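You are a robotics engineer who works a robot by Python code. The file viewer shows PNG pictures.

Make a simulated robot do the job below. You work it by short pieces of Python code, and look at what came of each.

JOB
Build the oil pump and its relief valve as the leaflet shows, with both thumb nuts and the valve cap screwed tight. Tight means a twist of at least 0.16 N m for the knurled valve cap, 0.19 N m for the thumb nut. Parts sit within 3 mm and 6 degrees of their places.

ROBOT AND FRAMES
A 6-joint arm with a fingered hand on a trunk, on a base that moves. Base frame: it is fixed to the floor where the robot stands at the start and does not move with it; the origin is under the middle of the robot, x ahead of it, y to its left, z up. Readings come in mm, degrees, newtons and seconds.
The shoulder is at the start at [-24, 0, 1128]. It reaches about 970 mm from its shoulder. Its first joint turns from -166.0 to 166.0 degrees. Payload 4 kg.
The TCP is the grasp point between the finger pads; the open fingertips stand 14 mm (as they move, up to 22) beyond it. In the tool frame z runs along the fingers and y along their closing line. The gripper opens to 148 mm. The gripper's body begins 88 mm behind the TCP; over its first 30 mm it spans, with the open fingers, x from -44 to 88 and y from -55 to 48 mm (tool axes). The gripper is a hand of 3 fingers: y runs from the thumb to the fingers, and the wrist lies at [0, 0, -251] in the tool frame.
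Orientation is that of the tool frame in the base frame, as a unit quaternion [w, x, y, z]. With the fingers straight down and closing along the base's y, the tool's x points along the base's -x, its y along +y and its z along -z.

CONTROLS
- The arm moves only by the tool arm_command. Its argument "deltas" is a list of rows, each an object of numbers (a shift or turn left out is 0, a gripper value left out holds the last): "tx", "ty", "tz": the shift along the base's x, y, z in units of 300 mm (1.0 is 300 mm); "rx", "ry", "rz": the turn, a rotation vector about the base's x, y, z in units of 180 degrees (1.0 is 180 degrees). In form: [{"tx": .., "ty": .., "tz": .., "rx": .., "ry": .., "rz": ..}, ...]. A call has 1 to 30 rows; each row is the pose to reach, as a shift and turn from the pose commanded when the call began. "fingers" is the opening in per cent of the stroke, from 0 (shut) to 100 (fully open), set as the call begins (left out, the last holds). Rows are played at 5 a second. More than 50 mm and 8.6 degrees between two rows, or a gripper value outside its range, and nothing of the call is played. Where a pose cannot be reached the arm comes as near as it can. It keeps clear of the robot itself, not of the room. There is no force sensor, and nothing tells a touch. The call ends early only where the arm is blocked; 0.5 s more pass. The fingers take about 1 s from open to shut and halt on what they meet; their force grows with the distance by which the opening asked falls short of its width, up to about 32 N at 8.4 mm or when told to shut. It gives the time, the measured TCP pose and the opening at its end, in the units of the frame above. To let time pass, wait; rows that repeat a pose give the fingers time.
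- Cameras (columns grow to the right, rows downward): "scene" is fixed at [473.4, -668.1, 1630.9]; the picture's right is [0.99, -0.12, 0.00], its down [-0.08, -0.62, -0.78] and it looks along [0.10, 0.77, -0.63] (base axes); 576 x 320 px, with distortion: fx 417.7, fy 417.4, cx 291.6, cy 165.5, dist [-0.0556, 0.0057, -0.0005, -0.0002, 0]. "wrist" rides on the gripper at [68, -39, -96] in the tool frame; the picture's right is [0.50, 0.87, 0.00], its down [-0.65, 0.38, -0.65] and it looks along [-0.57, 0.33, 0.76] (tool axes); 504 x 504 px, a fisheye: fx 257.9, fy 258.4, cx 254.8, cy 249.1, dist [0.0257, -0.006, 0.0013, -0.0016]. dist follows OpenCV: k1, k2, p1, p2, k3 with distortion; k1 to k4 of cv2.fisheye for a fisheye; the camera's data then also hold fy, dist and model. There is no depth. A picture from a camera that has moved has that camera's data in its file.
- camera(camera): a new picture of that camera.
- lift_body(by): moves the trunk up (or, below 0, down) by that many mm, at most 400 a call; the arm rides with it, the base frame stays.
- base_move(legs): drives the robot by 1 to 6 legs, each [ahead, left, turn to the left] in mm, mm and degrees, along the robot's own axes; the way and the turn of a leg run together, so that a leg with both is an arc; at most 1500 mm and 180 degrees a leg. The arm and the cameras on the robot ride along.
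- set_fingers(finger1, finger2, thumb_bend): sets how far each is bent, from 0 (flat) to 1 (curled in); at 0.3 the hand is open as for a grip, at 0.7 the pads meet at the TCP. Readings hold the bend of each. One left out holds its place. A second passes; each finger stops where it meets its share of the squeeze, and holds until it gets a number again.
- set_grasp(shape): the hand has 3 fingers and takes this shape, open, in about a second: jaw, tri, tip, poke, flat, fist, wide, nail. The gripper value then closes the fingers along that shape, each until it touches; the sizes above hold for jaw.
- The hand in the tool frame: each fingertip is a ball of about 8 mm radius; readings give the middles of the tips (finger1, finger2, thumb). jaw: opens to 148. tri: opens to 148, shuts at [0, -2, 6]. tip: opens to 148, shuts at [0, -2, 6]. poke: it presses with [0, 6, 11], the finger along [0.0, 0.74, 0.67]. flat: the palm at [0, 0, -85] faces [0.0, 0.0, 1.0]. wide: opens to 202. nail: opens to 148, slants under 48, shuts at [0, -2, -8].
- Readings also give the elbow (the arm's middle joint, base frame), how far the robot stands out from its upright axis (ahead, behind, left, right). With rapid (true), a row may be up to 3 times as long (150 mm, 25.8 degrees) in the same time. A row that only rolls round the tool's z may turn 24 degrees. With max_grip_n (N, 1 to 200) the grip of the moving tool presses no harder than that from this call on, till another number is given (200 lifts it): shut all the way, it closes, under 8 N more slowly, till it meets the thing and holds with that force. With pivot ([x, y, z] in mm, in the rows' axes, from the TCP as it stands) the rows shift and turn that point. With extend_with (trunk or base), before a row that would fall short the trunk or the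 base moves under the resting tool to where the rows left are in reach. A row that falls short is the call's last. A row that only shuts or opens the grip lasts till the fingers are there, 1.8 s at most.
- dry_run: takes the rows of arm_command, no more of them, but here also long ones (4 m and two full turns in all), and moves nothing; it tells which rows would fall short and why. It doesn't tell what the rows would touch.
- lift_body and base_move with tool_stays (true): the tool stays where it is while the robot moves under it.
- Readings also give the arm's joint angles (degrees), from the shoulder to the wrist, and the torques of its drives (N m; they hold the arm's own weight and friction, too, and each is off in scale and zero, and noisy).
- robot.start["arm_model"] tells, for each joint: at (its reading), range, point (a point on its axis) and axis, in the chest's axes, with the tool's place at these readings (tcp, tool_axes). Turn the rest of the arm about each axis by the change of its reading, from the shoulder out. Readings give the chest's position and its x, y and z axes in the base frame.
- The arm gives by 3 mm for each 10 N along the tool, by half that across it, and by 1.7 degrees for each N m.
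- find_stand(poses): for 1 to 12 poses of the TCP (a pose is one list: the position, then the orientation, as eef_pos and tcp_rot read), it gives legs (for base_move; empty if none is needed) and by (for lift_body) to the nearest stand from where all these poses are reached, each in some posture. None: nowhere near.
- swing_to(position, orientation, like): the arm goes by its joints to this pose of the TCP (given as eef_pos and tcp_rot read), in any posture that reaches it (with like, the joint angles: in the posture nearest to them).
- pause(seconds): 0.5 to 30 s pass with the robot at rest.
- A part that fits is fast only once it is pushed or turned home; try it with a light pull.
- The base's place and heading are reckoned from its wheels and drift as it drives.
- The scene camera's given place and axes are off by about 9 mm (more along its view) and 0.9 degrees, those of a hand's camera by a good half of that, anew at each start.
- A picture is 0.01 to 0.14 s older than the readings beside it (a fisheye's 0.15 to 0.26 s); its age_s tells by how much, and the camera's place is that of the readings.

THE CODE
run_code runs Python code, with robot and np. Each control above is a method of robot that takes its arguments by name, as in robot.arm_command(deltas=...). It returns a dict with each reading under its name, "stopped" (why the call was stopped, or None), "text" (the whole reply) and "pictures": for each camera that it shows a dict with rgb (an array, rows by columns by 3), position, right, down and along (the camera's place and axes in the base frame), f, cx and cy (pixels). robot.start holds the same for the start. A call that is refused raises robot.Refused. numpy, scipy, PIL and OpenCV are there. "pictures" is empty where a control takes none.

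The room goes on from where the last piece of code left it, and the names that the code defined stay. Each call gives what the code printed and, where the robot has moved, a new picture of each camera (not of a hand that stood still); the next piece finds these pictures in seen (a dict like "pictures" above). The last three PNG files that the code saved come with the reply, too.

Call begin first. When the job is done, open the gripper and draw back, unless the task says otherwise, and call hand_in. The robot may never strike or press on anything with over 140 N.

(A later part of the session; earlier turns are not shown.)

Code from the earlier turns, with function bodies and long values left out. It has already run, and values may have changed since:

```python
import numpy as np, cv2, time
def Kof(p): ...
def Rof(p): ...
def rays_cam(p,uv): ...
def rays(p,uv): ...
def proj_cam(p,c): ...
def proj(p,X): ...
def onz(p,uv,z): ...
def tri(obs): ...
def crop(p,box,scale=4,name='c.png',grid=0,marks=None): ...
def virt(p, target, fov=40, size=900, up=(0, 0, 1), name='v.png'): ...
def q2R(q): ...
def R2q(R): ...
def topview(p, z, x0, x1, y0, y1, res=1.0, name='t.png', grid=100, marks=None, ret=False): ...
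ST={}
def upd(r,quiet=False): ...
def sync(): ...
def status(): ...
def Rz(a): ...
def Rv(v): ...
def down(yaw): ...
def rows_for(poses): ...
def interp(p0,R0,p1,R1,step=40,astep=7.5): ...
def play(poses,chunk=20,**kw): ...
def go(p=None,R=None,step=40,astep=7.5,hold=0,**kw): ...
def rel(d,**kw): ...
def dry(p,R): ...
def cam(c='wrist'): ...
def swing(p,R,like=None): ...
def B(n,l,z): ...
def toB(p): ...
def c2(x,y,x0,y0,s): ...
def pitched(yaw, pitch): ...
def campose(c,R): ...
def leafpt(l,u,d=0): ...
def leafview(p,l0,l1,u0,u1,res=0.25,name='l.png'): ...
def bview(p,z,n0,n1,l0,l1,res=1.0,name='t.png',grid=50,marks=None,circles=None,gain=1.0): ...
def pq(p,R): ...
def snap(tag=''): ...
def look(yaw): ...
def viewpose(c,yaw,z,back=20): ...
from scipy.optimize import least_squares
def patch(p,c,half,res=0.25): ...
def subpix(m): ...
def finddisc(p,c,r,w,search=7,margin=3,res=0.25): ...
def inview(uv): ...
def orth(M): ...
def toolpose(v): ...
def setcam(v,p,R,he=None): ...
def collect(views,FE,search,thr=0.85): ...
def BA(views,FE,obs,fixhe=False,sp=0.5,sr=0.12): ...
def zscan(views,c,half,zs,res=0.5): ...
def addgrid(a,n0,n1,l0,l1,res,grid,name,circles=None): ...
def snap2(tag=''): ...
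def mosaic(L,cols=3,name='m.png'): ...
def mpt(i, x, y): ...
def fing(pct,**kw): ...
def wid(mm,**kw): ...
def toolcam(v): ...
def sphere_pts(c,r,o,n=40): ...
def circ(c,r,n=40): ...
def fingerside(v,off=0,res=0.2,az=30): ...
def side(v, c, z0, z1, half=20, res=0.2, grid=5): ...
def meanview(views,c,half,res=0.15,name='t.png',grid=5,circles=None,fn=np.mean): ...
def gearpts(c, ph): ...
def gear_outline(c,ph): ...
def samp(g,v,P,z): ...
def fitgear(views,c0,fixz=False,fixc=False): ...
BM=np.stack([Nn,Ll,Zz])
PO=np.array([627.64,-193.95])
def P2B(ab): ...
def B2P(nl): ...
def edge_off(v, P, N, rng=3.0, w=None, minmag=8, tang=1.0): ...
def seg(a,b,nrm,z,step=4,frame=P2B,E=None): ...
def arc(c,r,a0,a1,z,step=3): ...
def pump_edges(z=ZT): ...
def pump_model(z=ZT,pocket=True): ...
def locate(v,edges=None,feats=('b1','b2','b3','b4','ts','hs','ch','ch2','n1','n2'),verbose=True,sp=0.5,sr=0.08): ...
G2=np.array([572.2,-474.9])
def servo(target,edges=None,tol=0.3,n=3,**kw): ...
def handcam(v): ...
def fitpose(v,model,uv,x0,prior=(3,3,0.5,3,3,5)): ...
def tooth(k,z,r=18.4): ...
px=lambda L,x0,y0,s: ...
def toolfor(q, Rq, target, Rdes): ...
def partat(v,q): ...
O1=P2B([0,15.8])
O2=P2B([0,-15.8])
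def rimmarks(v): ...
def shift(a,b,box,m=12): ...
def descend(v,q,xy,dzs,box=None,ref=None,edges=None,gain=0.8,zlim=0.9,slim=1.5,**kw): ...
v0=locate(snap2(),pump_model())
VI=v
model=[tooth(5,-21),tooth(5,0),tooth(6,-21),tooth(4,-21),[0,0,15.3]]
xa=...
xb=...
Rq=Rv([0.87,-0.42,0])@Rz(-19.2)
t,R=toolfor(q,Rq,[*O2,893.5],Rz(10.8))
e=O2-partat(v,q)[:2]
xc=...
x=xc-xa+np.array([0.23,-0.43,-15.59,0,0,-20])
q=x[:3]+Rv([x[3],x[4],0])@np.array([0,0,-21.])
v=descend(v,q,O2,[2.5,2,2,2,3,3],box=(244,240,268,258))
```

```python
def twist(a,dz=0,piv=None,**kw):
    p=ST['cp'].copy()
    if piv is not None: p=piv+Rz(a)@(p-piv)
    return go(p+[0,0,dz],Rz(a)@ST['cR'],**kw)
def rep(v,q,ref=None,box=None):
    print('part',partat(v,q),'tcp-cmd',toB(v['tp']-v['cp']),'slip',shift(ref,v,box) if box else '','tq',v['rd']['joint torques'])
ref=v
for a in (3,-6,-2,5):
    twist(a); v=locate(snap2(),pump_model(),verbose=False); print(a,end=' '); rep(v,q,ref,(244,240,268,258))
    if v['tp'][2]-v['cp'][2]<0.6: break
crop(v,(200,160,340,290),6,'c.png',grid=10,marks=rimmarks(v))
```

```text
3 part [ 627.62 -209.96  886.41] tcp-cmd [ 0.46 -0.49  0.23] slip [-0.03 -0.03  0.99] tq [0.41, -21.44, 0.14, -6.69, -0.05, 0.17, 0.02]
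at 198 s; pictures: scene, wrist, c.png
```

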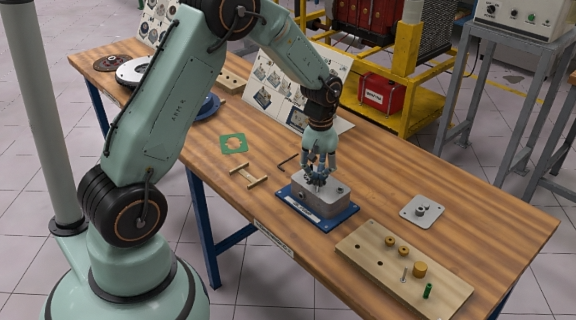

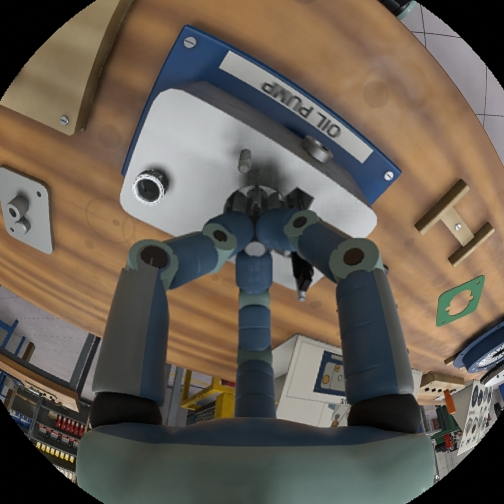

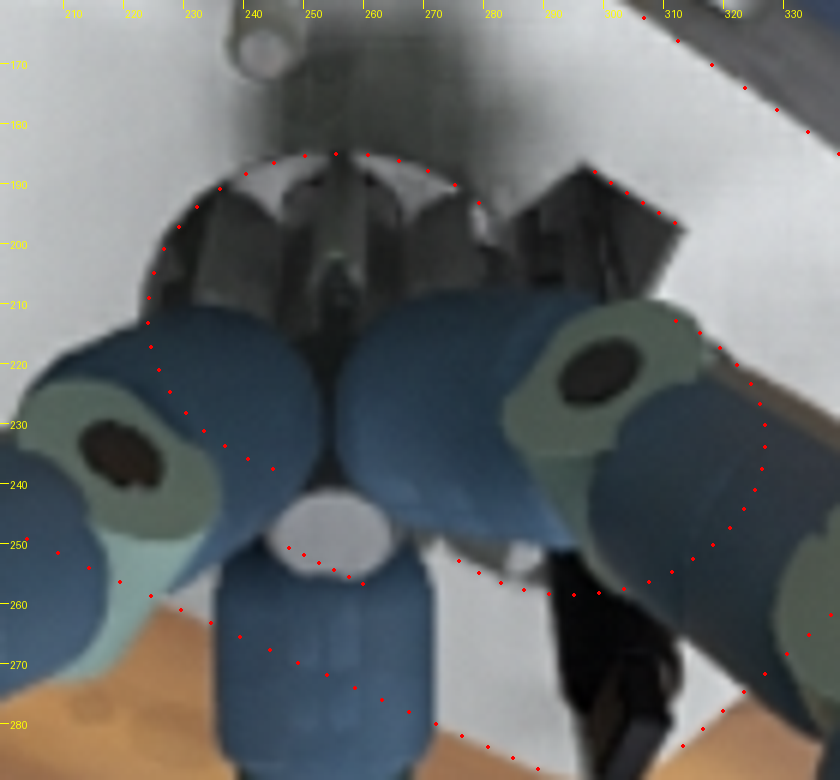

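```python
v=descend(v,q,O2,[2.5,2.5,2.5,3,3,3,1.5,1.2,1.2],box=(244,240,268,258),gain=0.6)
crop(v,(200,160,340,290),5,'c.png',grid=10,marks=rimmarks(v))
```

```text
part [ 627.54 -209.99  883.88] tcp-cmd [ 0.21 -0.65  0.21] slip [-0.09  0.12  1.  ] tq [0.36, -21.52, 0.17, -6.6, -0.05, 0.16, 0.01]
part [ 627.79 -209.48  881.64] tcp-cmd [ 0.29 -0.28  0.46] slip [-0.21  0.04  0.99] tq [0.2, -21.45, 0.21, -6.66, -0.01, 0.01, -0.01]
part [ 628.07 -209.43  879.21] tcp-cmd [ 0.51 -0.02  0.54] slip [-0.1   0.14  0.99] tq [-0.03, -21.8, 0.19, -6.75, 0.1, 0.02, -0.02]
part [ 628.73 -209.76  875.83] tcp-cmd [ 1.12 -0.38  0.14] slip [-0.03  0.03  0.98] tq [-0.29, -22.14, 0.27, -7.5, 0.13, -0.46, 0.0]
part [ 628.27 -209.78  872.57] tcp-cmd [ 1.12 -0.42 -0.12] slip [-0.08  0.2   0.98] tq [0.08, -22.15, 0.26, -6.51, 0.07, 0.06, 0.0]
part [ 628.14 -210.1   869.99] tcp-cmd [ 1.21 -0.75  0.3 ] slip [0.49 0.47 0.95] tq [0.29, -21.74, 0.36, -6.61, 0.03, 0.08, -0.02]
part [ 628.47 -209.7   868.77] tcp-cmd [ 1.7  -0.55  0.59] slip [0.54 0.33 0.96] tq [-0.41, -22.08, 0.14, -7.0, 0.13, -0.2, -0.02]
part [ 627.94 -209.71  867.87] tcp-cmd [ 1.51 -0.53  0.89] slip [0.25 0.59 0.96] tq [-0.17, -20.93, 0.2, -6.01, 0.15, 0.25, -0.01]
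part [ 628.03 -209.87  867.65] tcp-cmd [ 1.61 -0.64  1.86] slip [0.38 0.95 0.97] tq [0.0, -18.53, 0.19, -4.95, 0.12, 0.22, 0.01]
CONTACT?
at 210 s; pictures: scene, wrist, c.png
```

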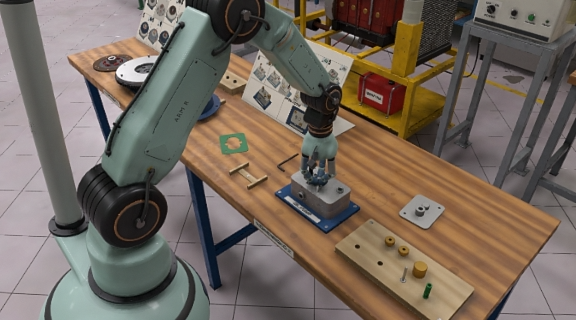

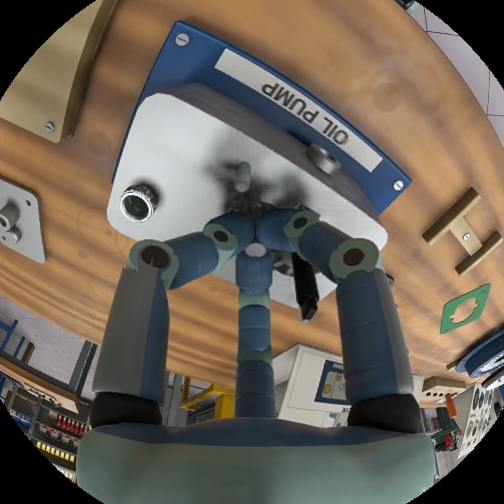

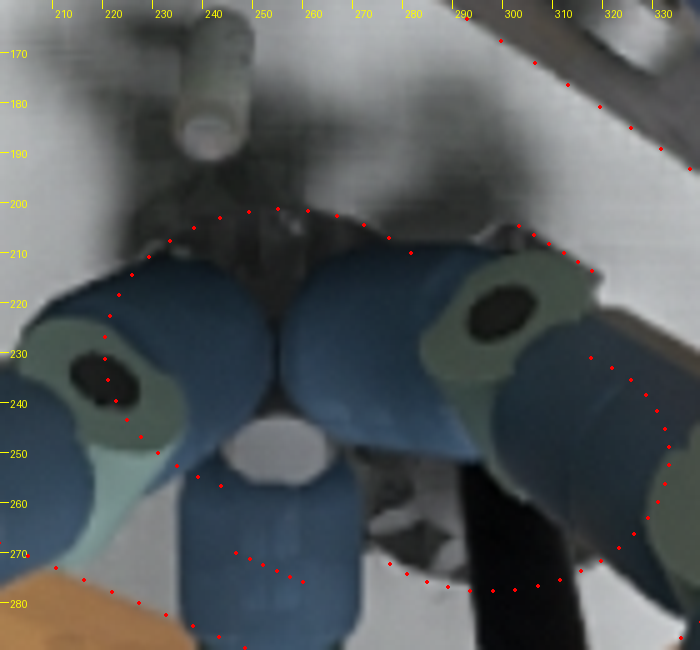

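```python
rel([0,0,2.5]); wid(24); rel([0,0,15],step=5); rel([0,0,45],step=15)
A=[]
go(B(670,-200,965),look(10)); A.append(locate(snap2(),pump_model()))
go(B(620,-230,965),look(-70)); A.append(locate(snap2(),pump_model()))
go(B(600,-200,965),look(-150)); A.append(locate(snap2(),pump_model()))
ga=fitgear(A,[*O1,888]); gb=fitgear(A,[*O2,888]); print(ga,gb)
P=np.vstack([gear_outline(g[0][:2],g[0][3])[0] for g in (ga,gb)])
mosaic([meanview([a],[PO[0],PO[1],gb[0][2]],45,0.18,None,10) for a in A])
```

```text
loc: tcp [ 671.24 -199.13  965.96] -cmd [1.24 0.87 0.96] -read [-0.52 -0.49 -0.07] rot-cmd [-0.06 -0.08  0.22] n 96 ['b1', 'b2', 'ts', 'hs', 'ch', 'ch2', 'n1'] rms 0.19
  loc: tcp [ 619.84 -229.31  965.15] -cmd [-0.16  0.69  0.15] -read [-0.46  0.16  0.25] rot-cmd [ 0.14 -0.1   0.13] n 76 ['b1', 'b2', 'b3', 'ch', 'ch2', 'n1', 'n2'] rms 0.33
  loc: tcp [ 600.64 -199.27  964.62] -cmd [ 0.64  0.73 -0.38] -read [-0.17  0.42  0.25] rot-cmd [-0.15 -0.14  0.27] n 81 ['b1', 'b3', 'ts', 'hs', 'ch', 'n1', 'n2'] rms 0.33
(array([ 627.55, -178.13,  888.16,   10.58]), np.float64(21.650253548618448)) (array([ 628.26, -210.08,  887.78,   13.22]), np.float64(25.990980524101072))
at 221 s; pictures: scene, wrist, m.png
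```

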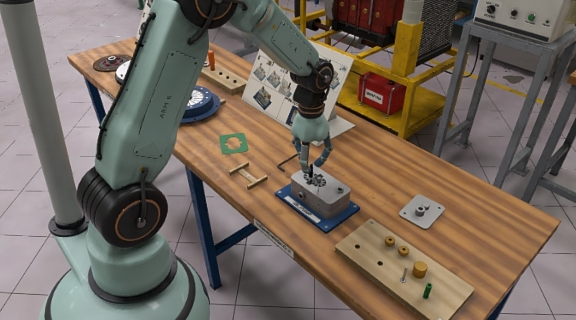

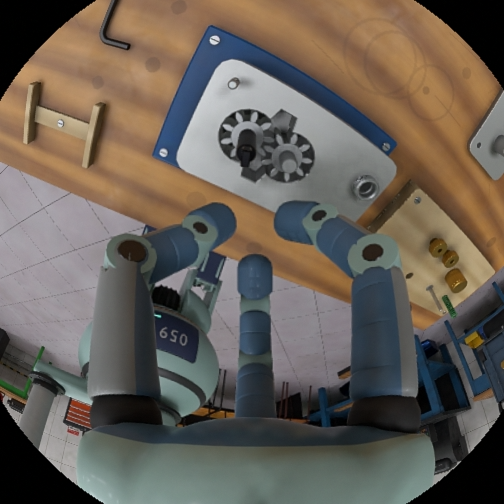

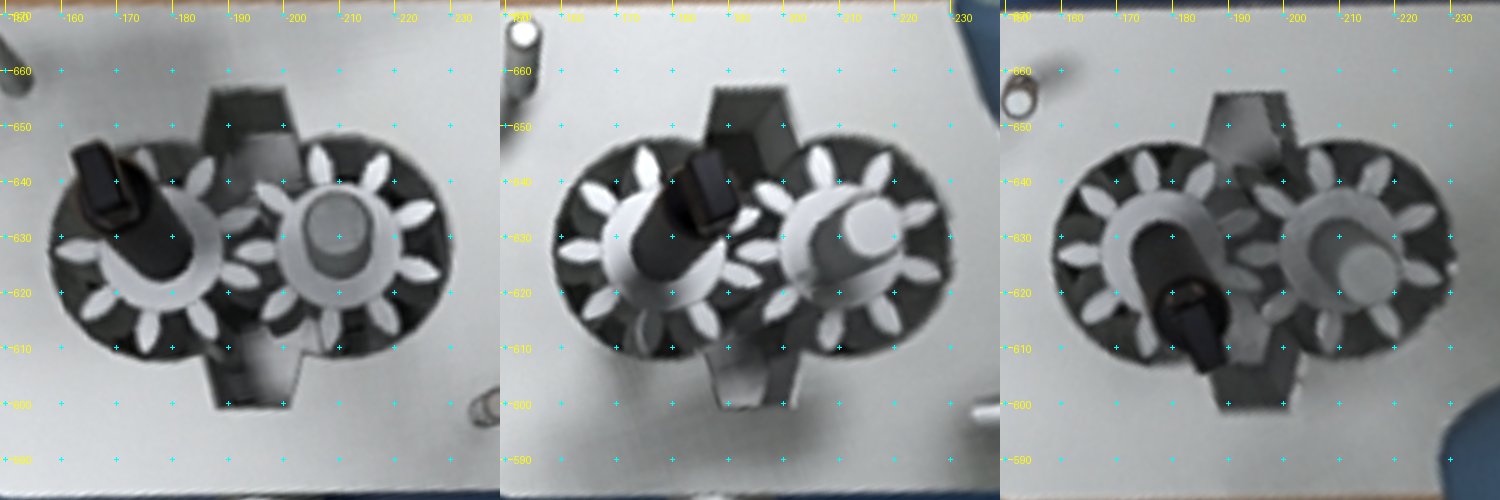

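```python
go(B(600,-100,1000),look(-60)); go(B(610,170,980),look(0))
GV=[]
for yaw,pit,c,z in [(0,0,(640,175),900),(60,0,(625,195),900),(120,0,(600,195),900),(0,0,(580,175),880),(-70,0,(620,155),900),(-70,25,(600,215),880)]:
    R=pitched(yaw,pit); p=B(c[0],c[1],z)
    t=dry(p,R)
    if not t.startswith('every'): print(yaw,pit,t); continue
    go(p,R); v=snap2('gasket'); GV.append(v); print(yaw,pit,ST['r']['joint angles'],toB(v['tp']-ST['cp']))
mosaic(GV)
mosaic([bview(v,821,540,690,95,255,0.32,name=None,grid=20) for v in GV],3,'c.png')
```

```text
0 0 [-38.0, 49.9, 0.0, 67.1, -5.6, 57.2, -19.0] [-1.12  1.18  0.24]
60 0 [-40.1, 50.0, 0.0, 67.2, -5.8, 57.0, -76.7] [-0.78  0.81  0.65]
120 0 [-41.4, 47.3, 0.0, 73.2, -6.0, 53.9, -135.1] [ 1.48  0.36 -0.66]
0 0 [-41.1, 45.1, 0.0, 81.7, -6.7, 47.7, -14.3] [ 0.22 -0.52  0.12]
-70 0 [-37.4, 45.6, 0.0, 75.9, -5.7, 52.6, 50.9] [ 0.92 -0.11 -0.1 ]
-70 25 [-50.7, 63.2, 0.0, 49.8, -27.7, 78.0, 71.1] [-0.07 -1.25  0.5 ]
at 241 s; pictures: scene, wrist, m.png, c.png
```

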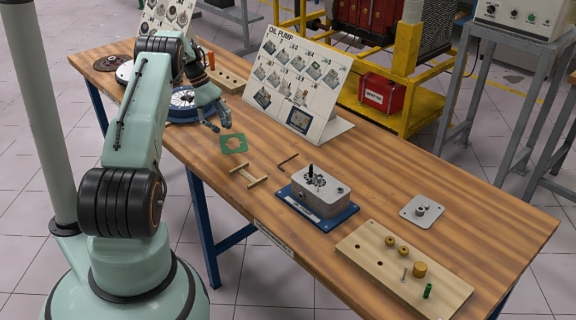

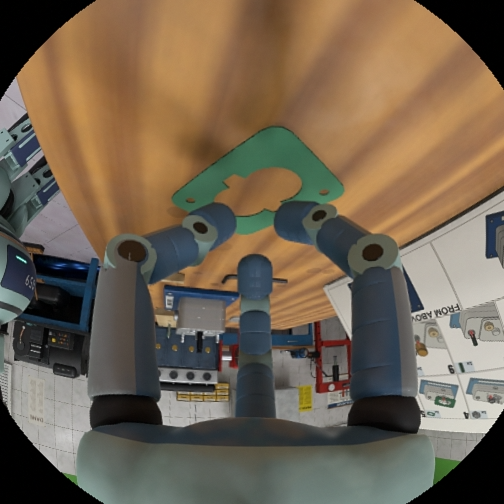

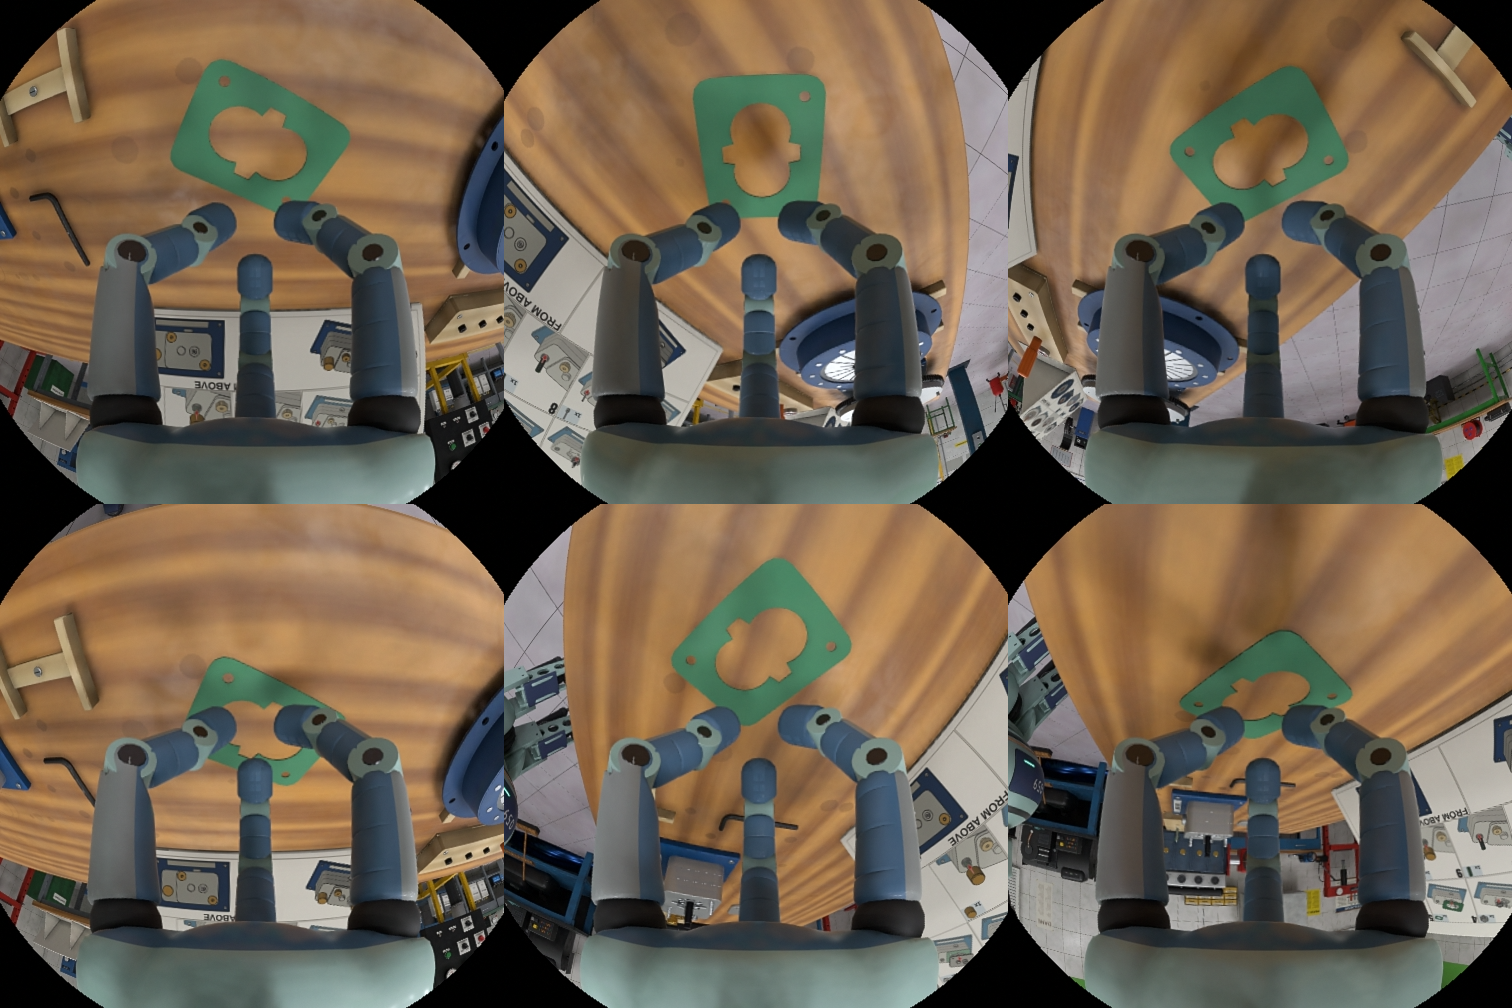

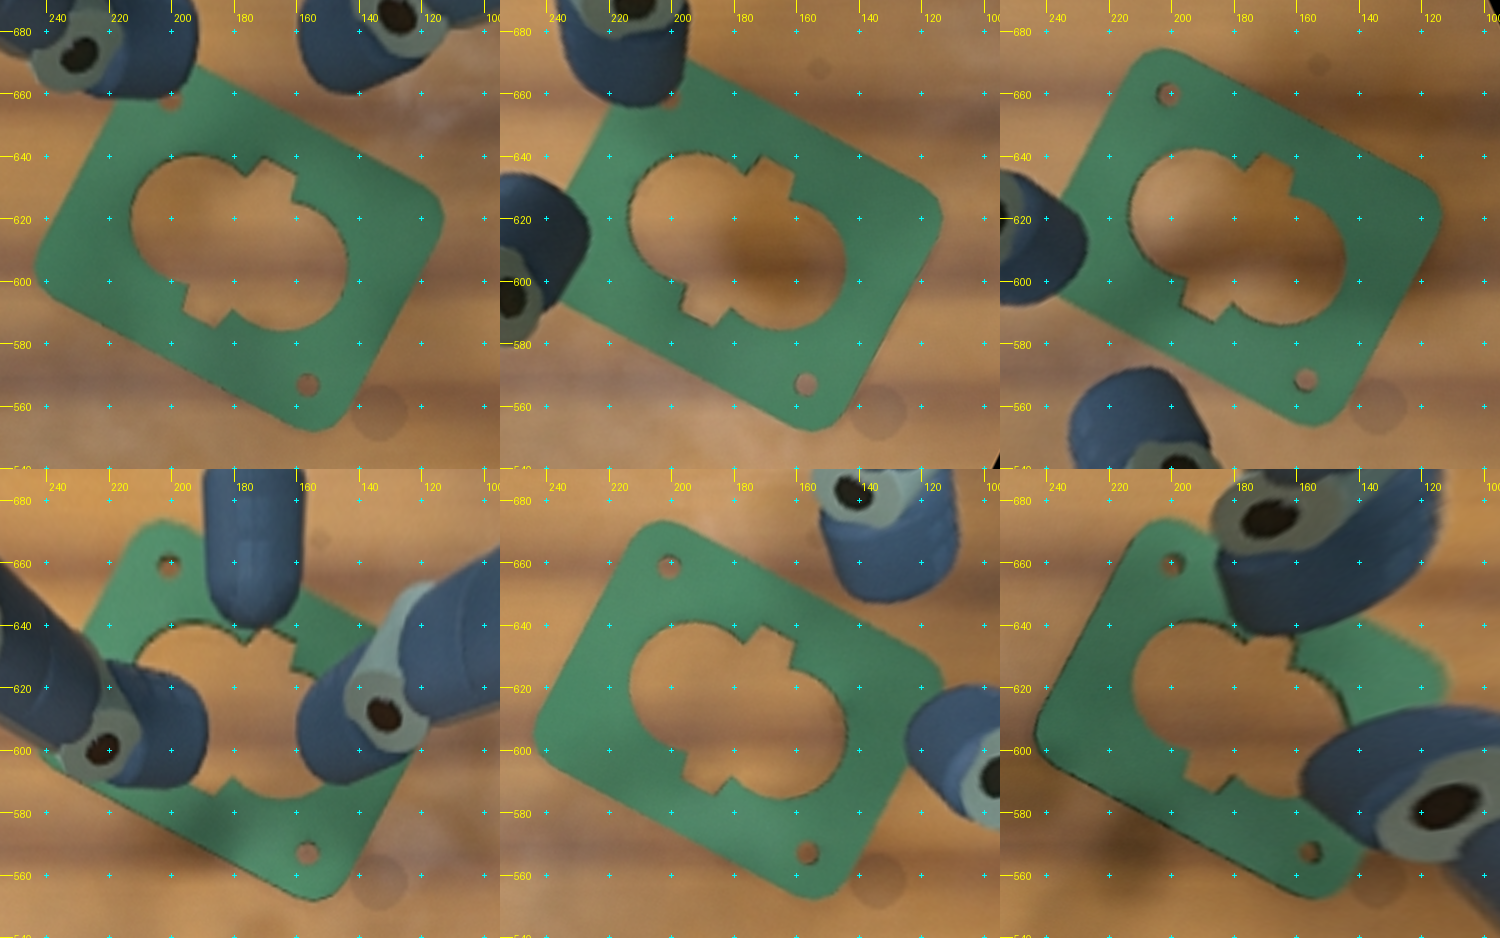

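```python
def rrect(ha,hb,r,step=4):
    P=[];N=[]
    for s in(1,-1):
        for b in np.arange(-(hb-r),hb-r+.1,step): P.append([s*ha,b]);N.append([s,0])
        for a in np.arange(-(ha-r),ha-r+.1,step): P.append([a,s*hb]);N.append([0,s])
    for k,(sa,sb) in enumerate([(1,1),(-1,1),(-1,-1),(1,-1)]):
        for t in np.radians(90*k+np.array([22.5,45,67.5])):
            e=np.array([np.cos(t),np.sin(t)]); P.append(np.array([sa*(ha-r),sb*(hb-r)])+r*e); N.append(e)
    return np.array(P,float),np.array(N,float)
def gasket_model(ha=43.8,hb=55.6,rw=20.5,rh=3.75):
    P,N=rrect(ha,hb,12.5); G={'out':(P,N)}
    t=np.radians(np.arange(0,181,10)); e=np.c_[np.cos(t),np.sin(t)]
    G['win']=(np.vstack([[0,15.8]+rw*e,[0,-15.8]-rw*e]),np.vstack([-e,e]))
    t=np.radians(np.arange(0,360,30)); e=np.c_[np.cos(t),np.sin(t)]
    G['hole']=(np.vstack([[30,41.2]+rh*e,[-30,-41.2]+rh*e]),np.vstack([-e,-e]))
    return G
def posed(P,N,x):
    R=Rv([x[3],x[4],0])@Rz(x[5]); return np.c_[P,np.zeros(len(P))]@R.T+x[:3],np.c_[N,np.zeros(len(N))]@R.T
def fitflat(views,G,x0,prior,w,rngs=(3,1.5,1.0),minmag=10,verbose=True):
    x0=np.array(x0,float); x=x0.copy(); P0=np.vstack([g[0] for g in G.values()]); N0=np.vstack([g[1] for g in G.values()]); lab=np.concatenate([[k]*len(g[0]) for k,g in G.items()])
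    for rng in rngs:
        P,N=posed(P0,N0,x); O=[]
        for v in views:
            off,ok,mag=edge_off(v,P,N,rng,w=w,minmag=minmag,tang=0.4)
            O.append((ok,rays(v,proj(v,(P+off[:,None]*N)[ok]@BM))@BM.T,toB(v['position'])))
        def f(x):
            P,N=posed(P0,N0,x); nz=Rv([x[3],x[4],0])[:,2]; res=[]
            for ok,d,o in O:
                Q=o+d*(((x[:3]-o)@nz)/(d@nz))[:,None]; res.append(np.sum((Q-P[ok])*N[ok],1)/0.25)
            return np.concatenate(res+[(x-x0)/np.array(prior)])
        s=least_squares(f,x,loss='soft_l1'); x=s.x
    r=f(x)[:-6]*.25; L=np.concatenate([lab[o[0]] for o in O])
    if verbose: print('  fit',x,'sd',np.sqrt(np.diag(np.linalg.inv(s.jac.T@s.jac))),{str(k):(int((L==k).sum()),round(float(np.median(r[L==k])),2),round(float(np.std(r[L==k])),2)) for k in G if (L==k).any()})
    return x
GM=gasket_model(); WG=[0.7,-0.7,0]
for v in GV: fitflat([v],GM,[613,178.5,821,0,0,-28],[3,3,3,.01,.01,3],WG)
XG=fitflat(GV,GM,[613,178.5,821,0,0,-28],[3,3,3,.01,.01,3],WG)
go(B(560,215,900),look(-70)); go(B(520,215,880),look(-150)); upd(robot.set_grasp(shape='nail')); wid(46)
go(B(520,215,835),step=15)
for z in np.arange(832,814,-1.5):
    go(B(520,215,z)); r=upd(robot.pause(seconds=0.5)); print(z,toB(ST['p']),r['joint torques'],r['fingertips'])
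    if z==832: tq0=np.array(r['joint torques'])
    if r['joint torques'][1]-tq0[1]>2.0: break
```

```text
fit [612.36 178.58 821.59   0.     0.   -28.13] sd [0.05 0.04 0.1  0.01 0.01 0.06] {'out': (82, -0.01, 0.07), 'win': (38, -0.21, 0.12), 'hole': (20, 0.07, 0.29)}
  fit [612.74 178.88 822.12   0.    -0.   -28.26] sd [0.04 0.05 0.11 0.01 0.01 0.07] {'out': (74, -0.04, 0.09), 'win': (38, -0.22, 0.1), 'hole': (18, -0.08, 0.28)}
  fit [614.25 179.   821.44   0.    -0.   -28.18] sd [0.04 0.05 0.11 0.01 0.01 0.07] {'out': (81, -0.06, 0.13), 'win': (38, -0.24, 0.11), 'hole': (24, 0.26, 0.28)}
  fit [612.   178.87 822.11  -0.     0.   -28.03] sd [0.08 0.05 0.11 0.01 0.01 0.08] {'out': (60, 0.02, 0.16), 'win': (19, -0.06, 0.13), 'hole': (24, 0.31, 0.3)}
  fit [612.92 179.11 821.78  -0.     0.   -28.03] sd [0.04 0.05 0.11 0.01 0.01 0.07] {'out': (83, -0.05, 0.14), 'win': (38, -0.26, 0.13), 'hole': (24, 0.29, 0.29)}
  fit [612.79 179.55 822.03   0.     0.   -28.23] sd [0.06 0.1  0.08 0.01 0.01 0.08] {'out': (62, 0.05, 0.16), 'win': (30, 0.13, 0.17), 'hole': (24, 0.51, 0.3)}
  fit [612.89 178.91 821.38  -0.    -0.01 -28.13] sd [0.02 0.02 0.03 0.01 0.01 0.04] {'out': (441, 0.15, 0.42), 'win': (192, -0.25, 0.41), 'hole': (128, 0.22, 0.38)}
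832.0 [520.17 217.75 833.2 ] [-1.81, -25.89, 0.18, -6.18, -0.02, 0.21, 0.0] [[25.9, 14.7, -7.7], [-26.6, 15.0, -7.5], [0.9, -31.4, -7.9]]
830.5 [519.69 217.6  831.6 ] [-1.84, -25.78, 0.18, -6.27, -0.02, 0.22, 0.0] [[25.9, 14.7, -7.7], [-26.6, 15.0, -7.5], [0.9, -31.4, -7.9]]
829.0 [520.29 216.2  829.2 ] [-1.81, -25.77, 0.15, -6.26, -0.03, 0.21, -0.01] [[25.9, 14.7, -7.7], [-26.6, 15.0, -7.5], [0.9, -31.4, -7.9]]
827.5 [521.22 216.64 828.7 ] [-1.83, -25.89, 0.19, -6.21, -0.03, 0.23, 0.0] [[25.9, 14.7, -7.7], [-26.6, 15.0, -7.5], [0.9, -31.4, -7.9]]
826.0 [521.33 216.44 825.7 ] [-1.89, -26.03, 0.17, -6.24, -0.03, 0.22, 0.0] [[25.9, 14.7, -7.7], [-26.6, 15.0, -7.5], [0.9, -31.4, -7.9]]
824.5 [519.55 217.58 825.5 ] [-1.83, -26.04, 0.14, -6.14, -0.02, 0.22, 0.0] [[25.9, 14.7, -7.7], [-26.6, 15.0, -7.5], [0.9, -31.4, -7.9]]
823.0 [520.7  215.05 824.5 ] [-1.87, -26.11, 0.22, -6.29, -0.02, 0.21, -0.01] [[25.9, 14.7, -7.7], [-26.6, 15.0, -7.5], [0.9, -31.4, -7.9]]
821.5 [521.08 215.76 821.8 ] [-1.69, -26.2, 0.1, -6.31, -0.01, 0.22, -0.02] [[25.9, 14.7, -7.7], [-26.6, 15.0, -7.5], [0.9, -31.4, -7.9]]
820.0 [521.47 215.61 819.7 ] [-1.63, -25.25, 0.2, -6.15, -0.02, 0.18, -0.05] [[27.2, 15.5, -7.9], [-26.6, 15.0, -7.5], [0.9, -31.4, -7.9]]
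818.5 [521.06 215.9  819.3 ] [-2.29, -24.03, 0.28, -5.42, 0.11, 0.25, 0.01] [[27.5, 14.9, -8.9], [-26.6, 15.0, -7.5], [0.9, -31.4, -7.9]]
817.0 [521.36 215.8  819.2 ] [-1.44, -21.24, 0.12, -4.62, 0.02, 0.2, 0.0] [[27.5, 14.9, -8.9], [-26.6, 15.0, -7.5], [0.9, -31.4, -7.9]]
at 261 s; pictures: scene, wrist
```

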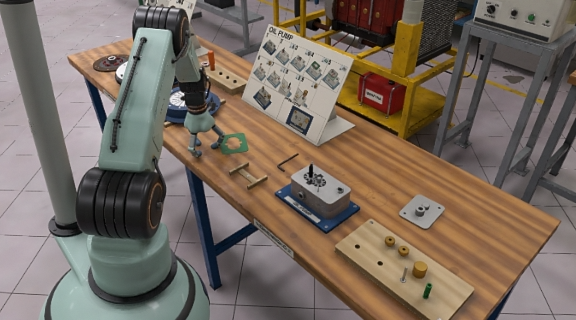

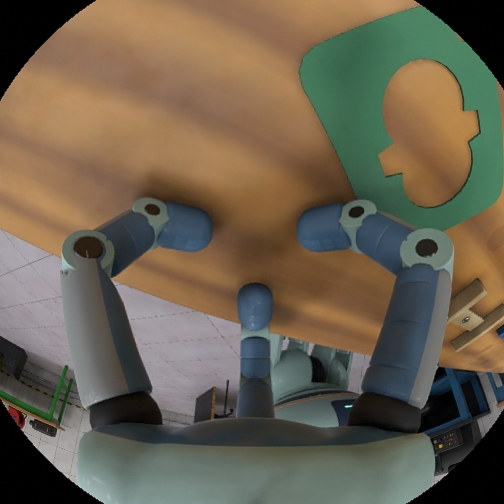

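```python
go(B(520,215,850),step=10)
XG[2]=821.8
def gpt(x,a,b): return x[:3]+Rv([x[3],x[4],0])@Rz(x[5])@np.array([a,b,0])
pc=gpt(XG,0,-50.7); R=look(XG[5]+90-240); print(pc,dry(B(pc[0],pc[1],821),R))
go(B(pc[0],pc[1],850),R); go(B(pc[0],pc[1],826),step=8)
v=snap2(); x=fitflat([v],GM,XG,[3,3,1,.01,.01,3],WG); status()
print('tcp in gasket frame',Rz(-x[5])@(toB(v['tp'])-x[:3]))
P,N=posed(*GM['out'],x); P2,_=posed(*GM['win'],x); crop(v,(120,60,504,330),3,'c.png',marks=proj(v,np.vstack([P,P2])@BM))
```

```text
[588.99 134.2  821.8 ] every row is in reach
fingertips at the last pose, as now bent (base frame): [[432.0, 439.0, 829.0], [378.0, 433.0, 829.0], [399.0, 482.0, 829.0]]
  fit [614.1  179.7  821.75  -0.    -0.01 -28.19] sd [0.05 0.04 0.06 0.01 0.01 0.07] {'out': (78, 0.03, 0.1), 'win': (31, -0.14, 0.11), 'hole': (24, 0.35, 0.36)}
t 264.8 pos [403.1 452.6 827.5] cmd [403.15 449.88 826.  ] rot err [-0.11 -0.01  0.05] grip 48.9 nail bend [0.61, 0.61, 0.49]
  joints [-37.1, 48.0, 0.0, 85.9, -7.1, 40.3, 160.7] torq [-1.35, -25.92, 0.17, -6.18, -0.03, 0.21, 0.0] tips [[27.3, 15.2, -7.4], [-26.6, 15.0, -7.5], [0.9, -31.4, -7.9]]
tcp in gasket frame [ -0.47 -50.19   4.98]
at 265 s; pictures: scene, wrist, c.png
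```

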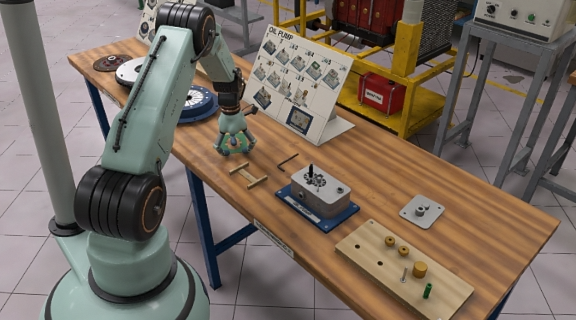

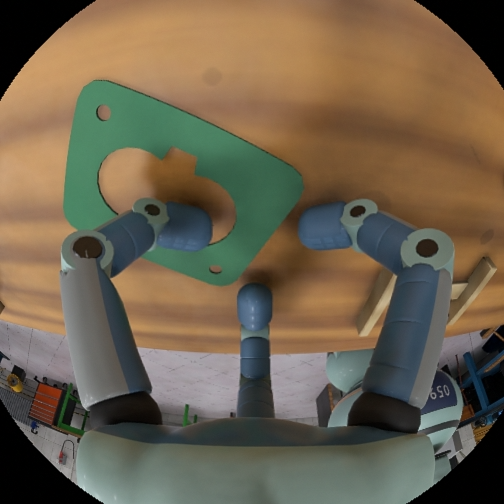

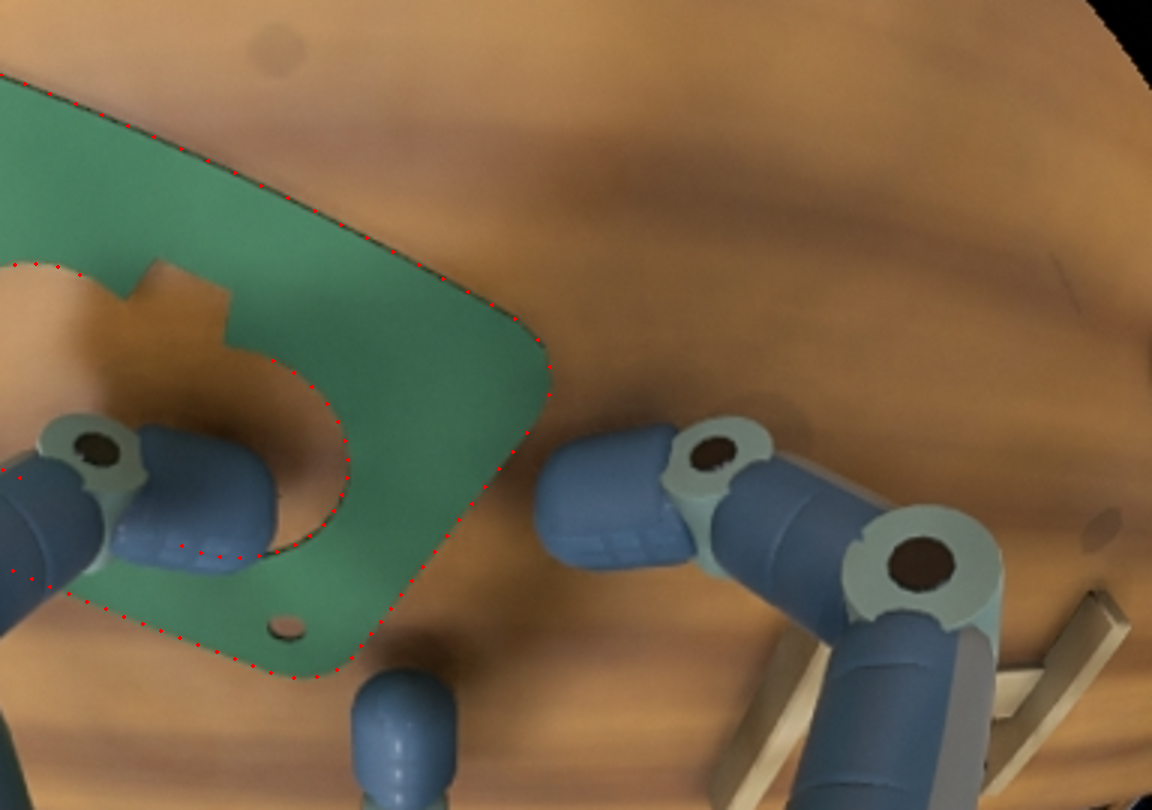

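```python
tq0=np.array(ST['r']['joint torques'])
for z in (823,821,820,819,818):
    go(B(pc[0],pc[1],z)); r=upd(robot.pause(seconds=0.5)); print(z,toB(ST['p']),r['joint torques'],r['fingertips'])
    if r['joint torques'][1]-tq0[1]>1.3: break
va=snap2()
fing(0,max_grip_n=5); robot.pause(seconds=0.5); v=snap2(); status()
x=fitflat([v],GM,x,[3,3,1,1,1,3],WG); print('tcp in gasket frame',Rz(-x[5])@(toB(v['tp'])-x[:3]))
mosaic([crop(a,(140,150,380,330),5,None) for a in (va,v)],1,'c.png')
```

```text
823 [589.42 135.76 824.  ] [-1.39, -26.14, 0.2, -6.06, -0.04, 0.21, -0.02] [[27.3, 15.2, -7.4], [-26.6, 15.0, -7.5], [0.9, -31.4, -7.9]]
821 [589.51 133.98 821.6 ] [-1.42, -25.99, 0.13, -6.13, -0.03, 0.24, -0.01] [[27.3, 15.2, -7.4], [-26.6, 15.0, -7.5], [0.9, -31.4, -7.9]]
820 [588.32 135.07 820.9 ] [-1.34, -25.8, 0.2, -6.08, -0.03, 0.23, -0.02] [[27.3, 15.2, -7.4], [-26.6, 15.0, -7.5], [0.9, -31.4, -7.9]]
819 [588.43 134.87 820.4 ] [-1.83, -24.69, 0.28, -5.7, 0.05, 0.21, 0.0] [[27.3, 15.2, -7.4], [-26.6, 15.0, -7.5], [0.9, -31.4, -7.9]]
818 [588.9  135.02 819.2 ] [-1.51, -25.22, 0.08, -5.83, -0.03, 0.32, 0.03] [[25.2, 15.1, -9.1], [-25.2, 15.1, -8.7], [0.6, -30.4, -8.3]]
t 272.0 pos [402.3 450.6 819.5] cmd [403.15 449.88 818.  ] rot err [ 0.01 -0.11  0.05] grip 22.5 nail bend [0.71, 0.71, 0.55]
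  joints [-37.1, 48.8, 0.0, 85.8, -7.1, 39.6, 160.7] torq [-0.98, -24.09, 0.08, -5.48, -0.23, 0.17, 0.03] tips [[13.9, 9.2, -9.1], [-12.4, 9.8, -8.9], [-0.4, -22.3, -8.3]]
  fit [614.71 181.46 821.14   0.15   0.04 -28.93] sd [0.06 0.07 0.08 0.11 0.09 0.09] {'out': (72, 0.02, 0.11), 'win': (27, -0.11, 0.12), 'hole': (24, 0.3, 0.36)}
tcp in gasket frame [ -0.34 -53.56  -1.94]
at 272 s; pictures: scene, wrist, c.png
```

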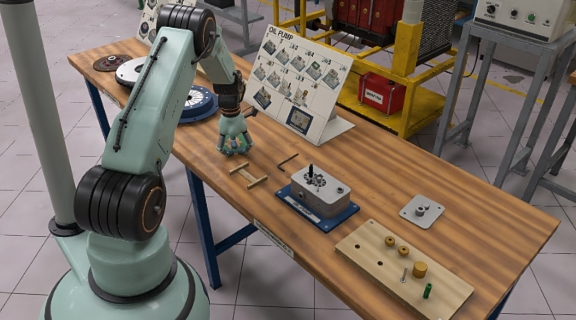

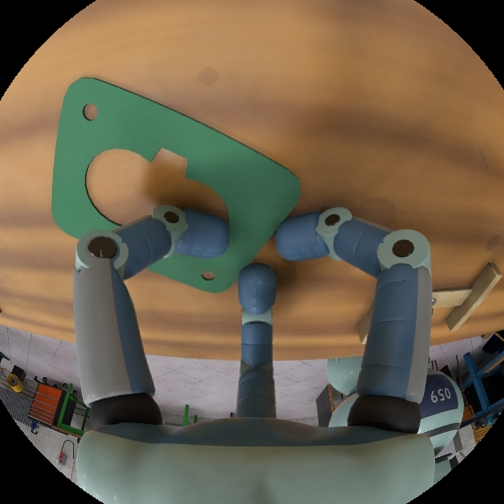

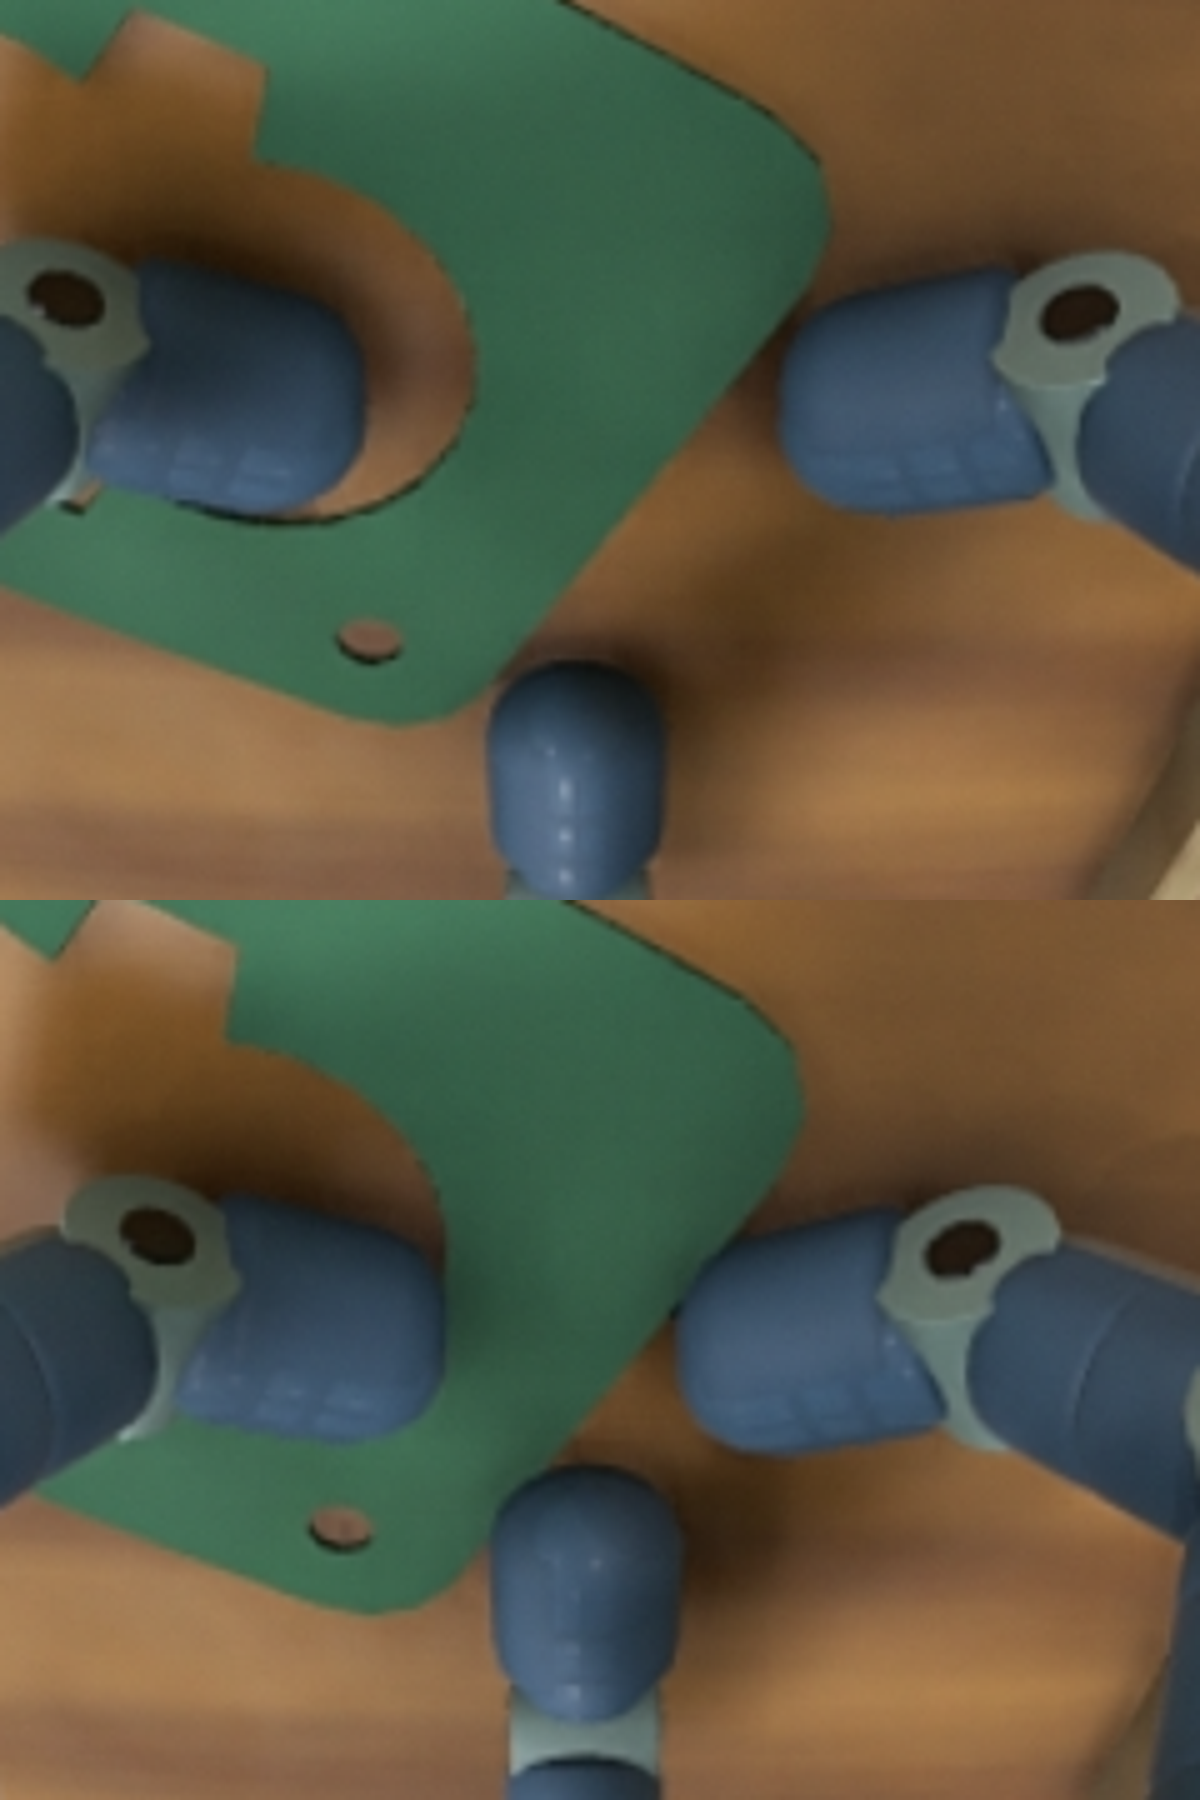

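```python
rel([0,0,8],step=4); v=snap2(); status()
x1=fitflat([v],GM,x+[0,0,4,0,0,0],[3,3,5,5,5,3],WG,rngs=(5,3,1.5,1)); print('tcp in gasket frame',Rz(-x1[5])@(toB(v['tp'])-x1[:3]))
P,N=posed(*GM['out'],x1); P2,_=posed(*GM['win'],x1); crop(v,(30,50,400,330),3,'c.png',marks=proj(v,np.vstack([P,P2])@BM))
```

```text
t 273.3 pos [403.2 450.6 826.7] cmd [403.15 449.88 826.  ] rot err [-0.11 -0.12  0.05] grip 20.6 nail bend [0.72, 0.72, 0.55]
  joints [-37.1, 48.0, 0.0, 86.0, -7.1, 40.3, 160.7] torq [-1.4, -25.68, 0.17, -6.04, -0.02, 0.18, 0.01] tips [[13.6, 8.6, -9.2], [-11.6, 8.8, -9.4], [-0.4, -22.3, -8.3]]
  fit [616.22 181.27 825.69  -3.34   1.93 -28.18] sd [0.06 0.07 0.09 0.1  0.1  0.09] {'out': (71, 0.02, 0.11), 'win': (26, -0.1, 0.09), 'hole': (24, 0.33, 0.32)}
tcp in gasket frame [ -0.57 -53.58   1.27]
at 273 s; pictures: scene, wrist, c.png
```

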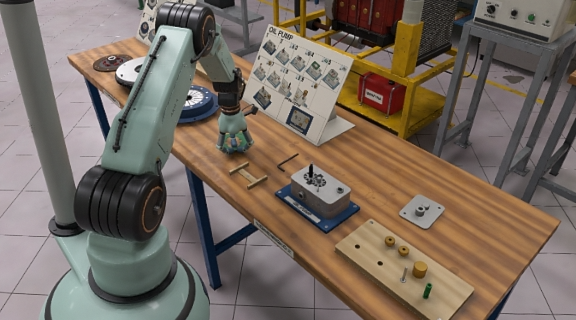

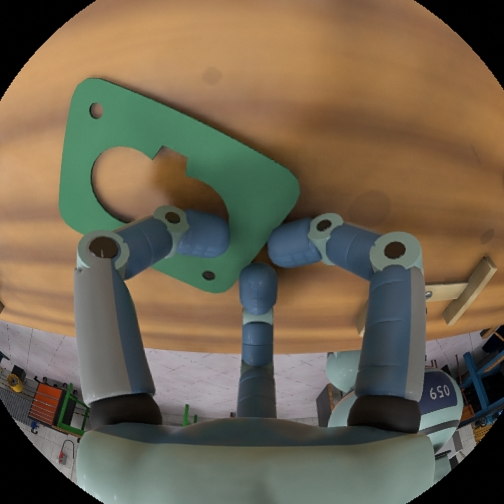

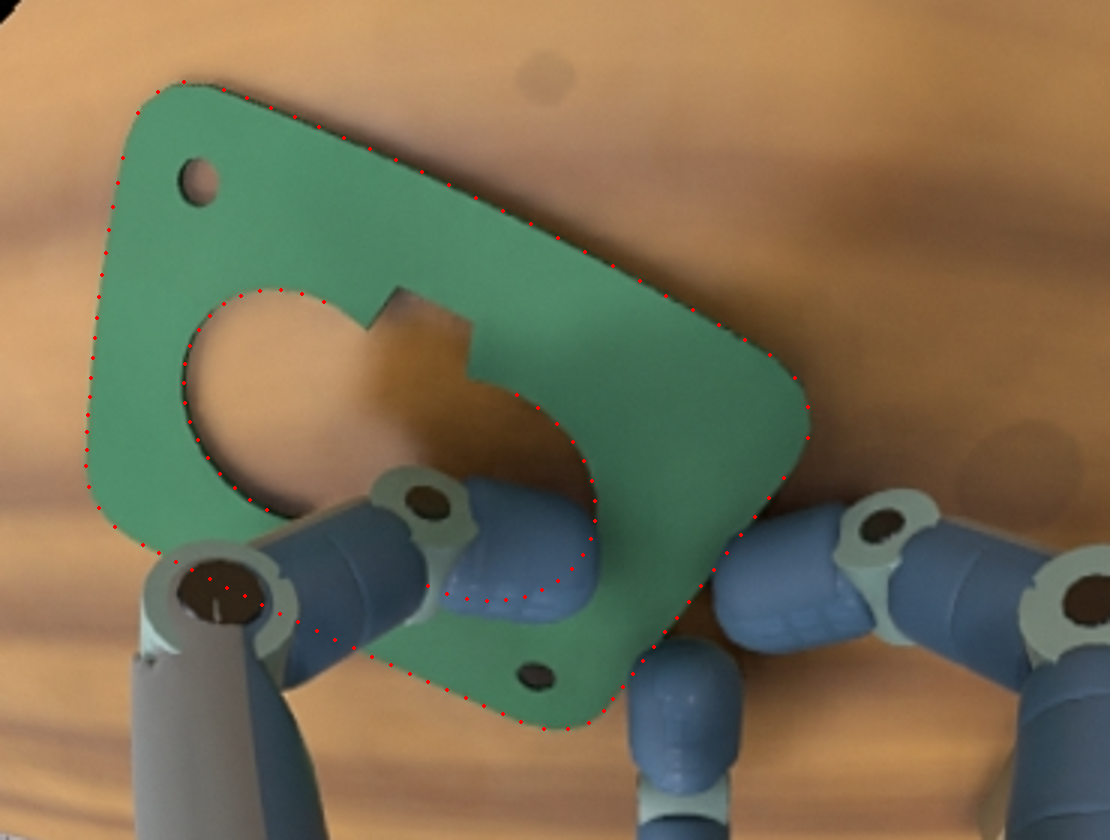

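```python
def gshow(v,x,box=(30,50,400,330),s=3):
    P=np.vstack([posed(*GM[k],x)[0] for k in GM]); crop(v,box,s,'c.png',marks=proj(v,P@BM))
rel([0,0,8],step=4); v=snap2(); status()
x2=fitflat([v],GM,x1+[0,0,6,-1,1,0],[3,3,5,5,5,3],WG,rngs=(5,3,1.5,1)); print('tcp in gasket frame',Rz(-x2[5])@(toB(v['tp'])-x2[:3]))
gshow(v,x2)
```

```text
t 274.5 pos [402.8 450.3 834.3] cmd [403.15 449.88 834.  ] rot err [-0.11 -0.12  0.05] grip 20.3 nail bend [0.72, 0.73, 0.55]
  joints [-37.2, 47.2, 0.0, 86.1, -7.0, 40.9, 160.7] torq [-1.4, -25.59, 0.15, -6.35, -0.03, 0.23, 0.0] tips [[12.7, 7.4, -10.3], [-10.4, 7.0, -9.8], [0.0, -21.5, -8.2]]
  fit [614.9  181.75 829.92  -7.13   3.7  -28.11] sd [0.06 0.07 0.09 0.11 0.1  0.09] {'out': (71, 0.03, 0.15), 'win': (26, -0.07, 0.08), 'hole': (24, 0.31, 0.34)}
tcp in gasket frame [ -0.57 -53.28   4.15]
at 275 s; pictures: scene, wrist, c.png
```

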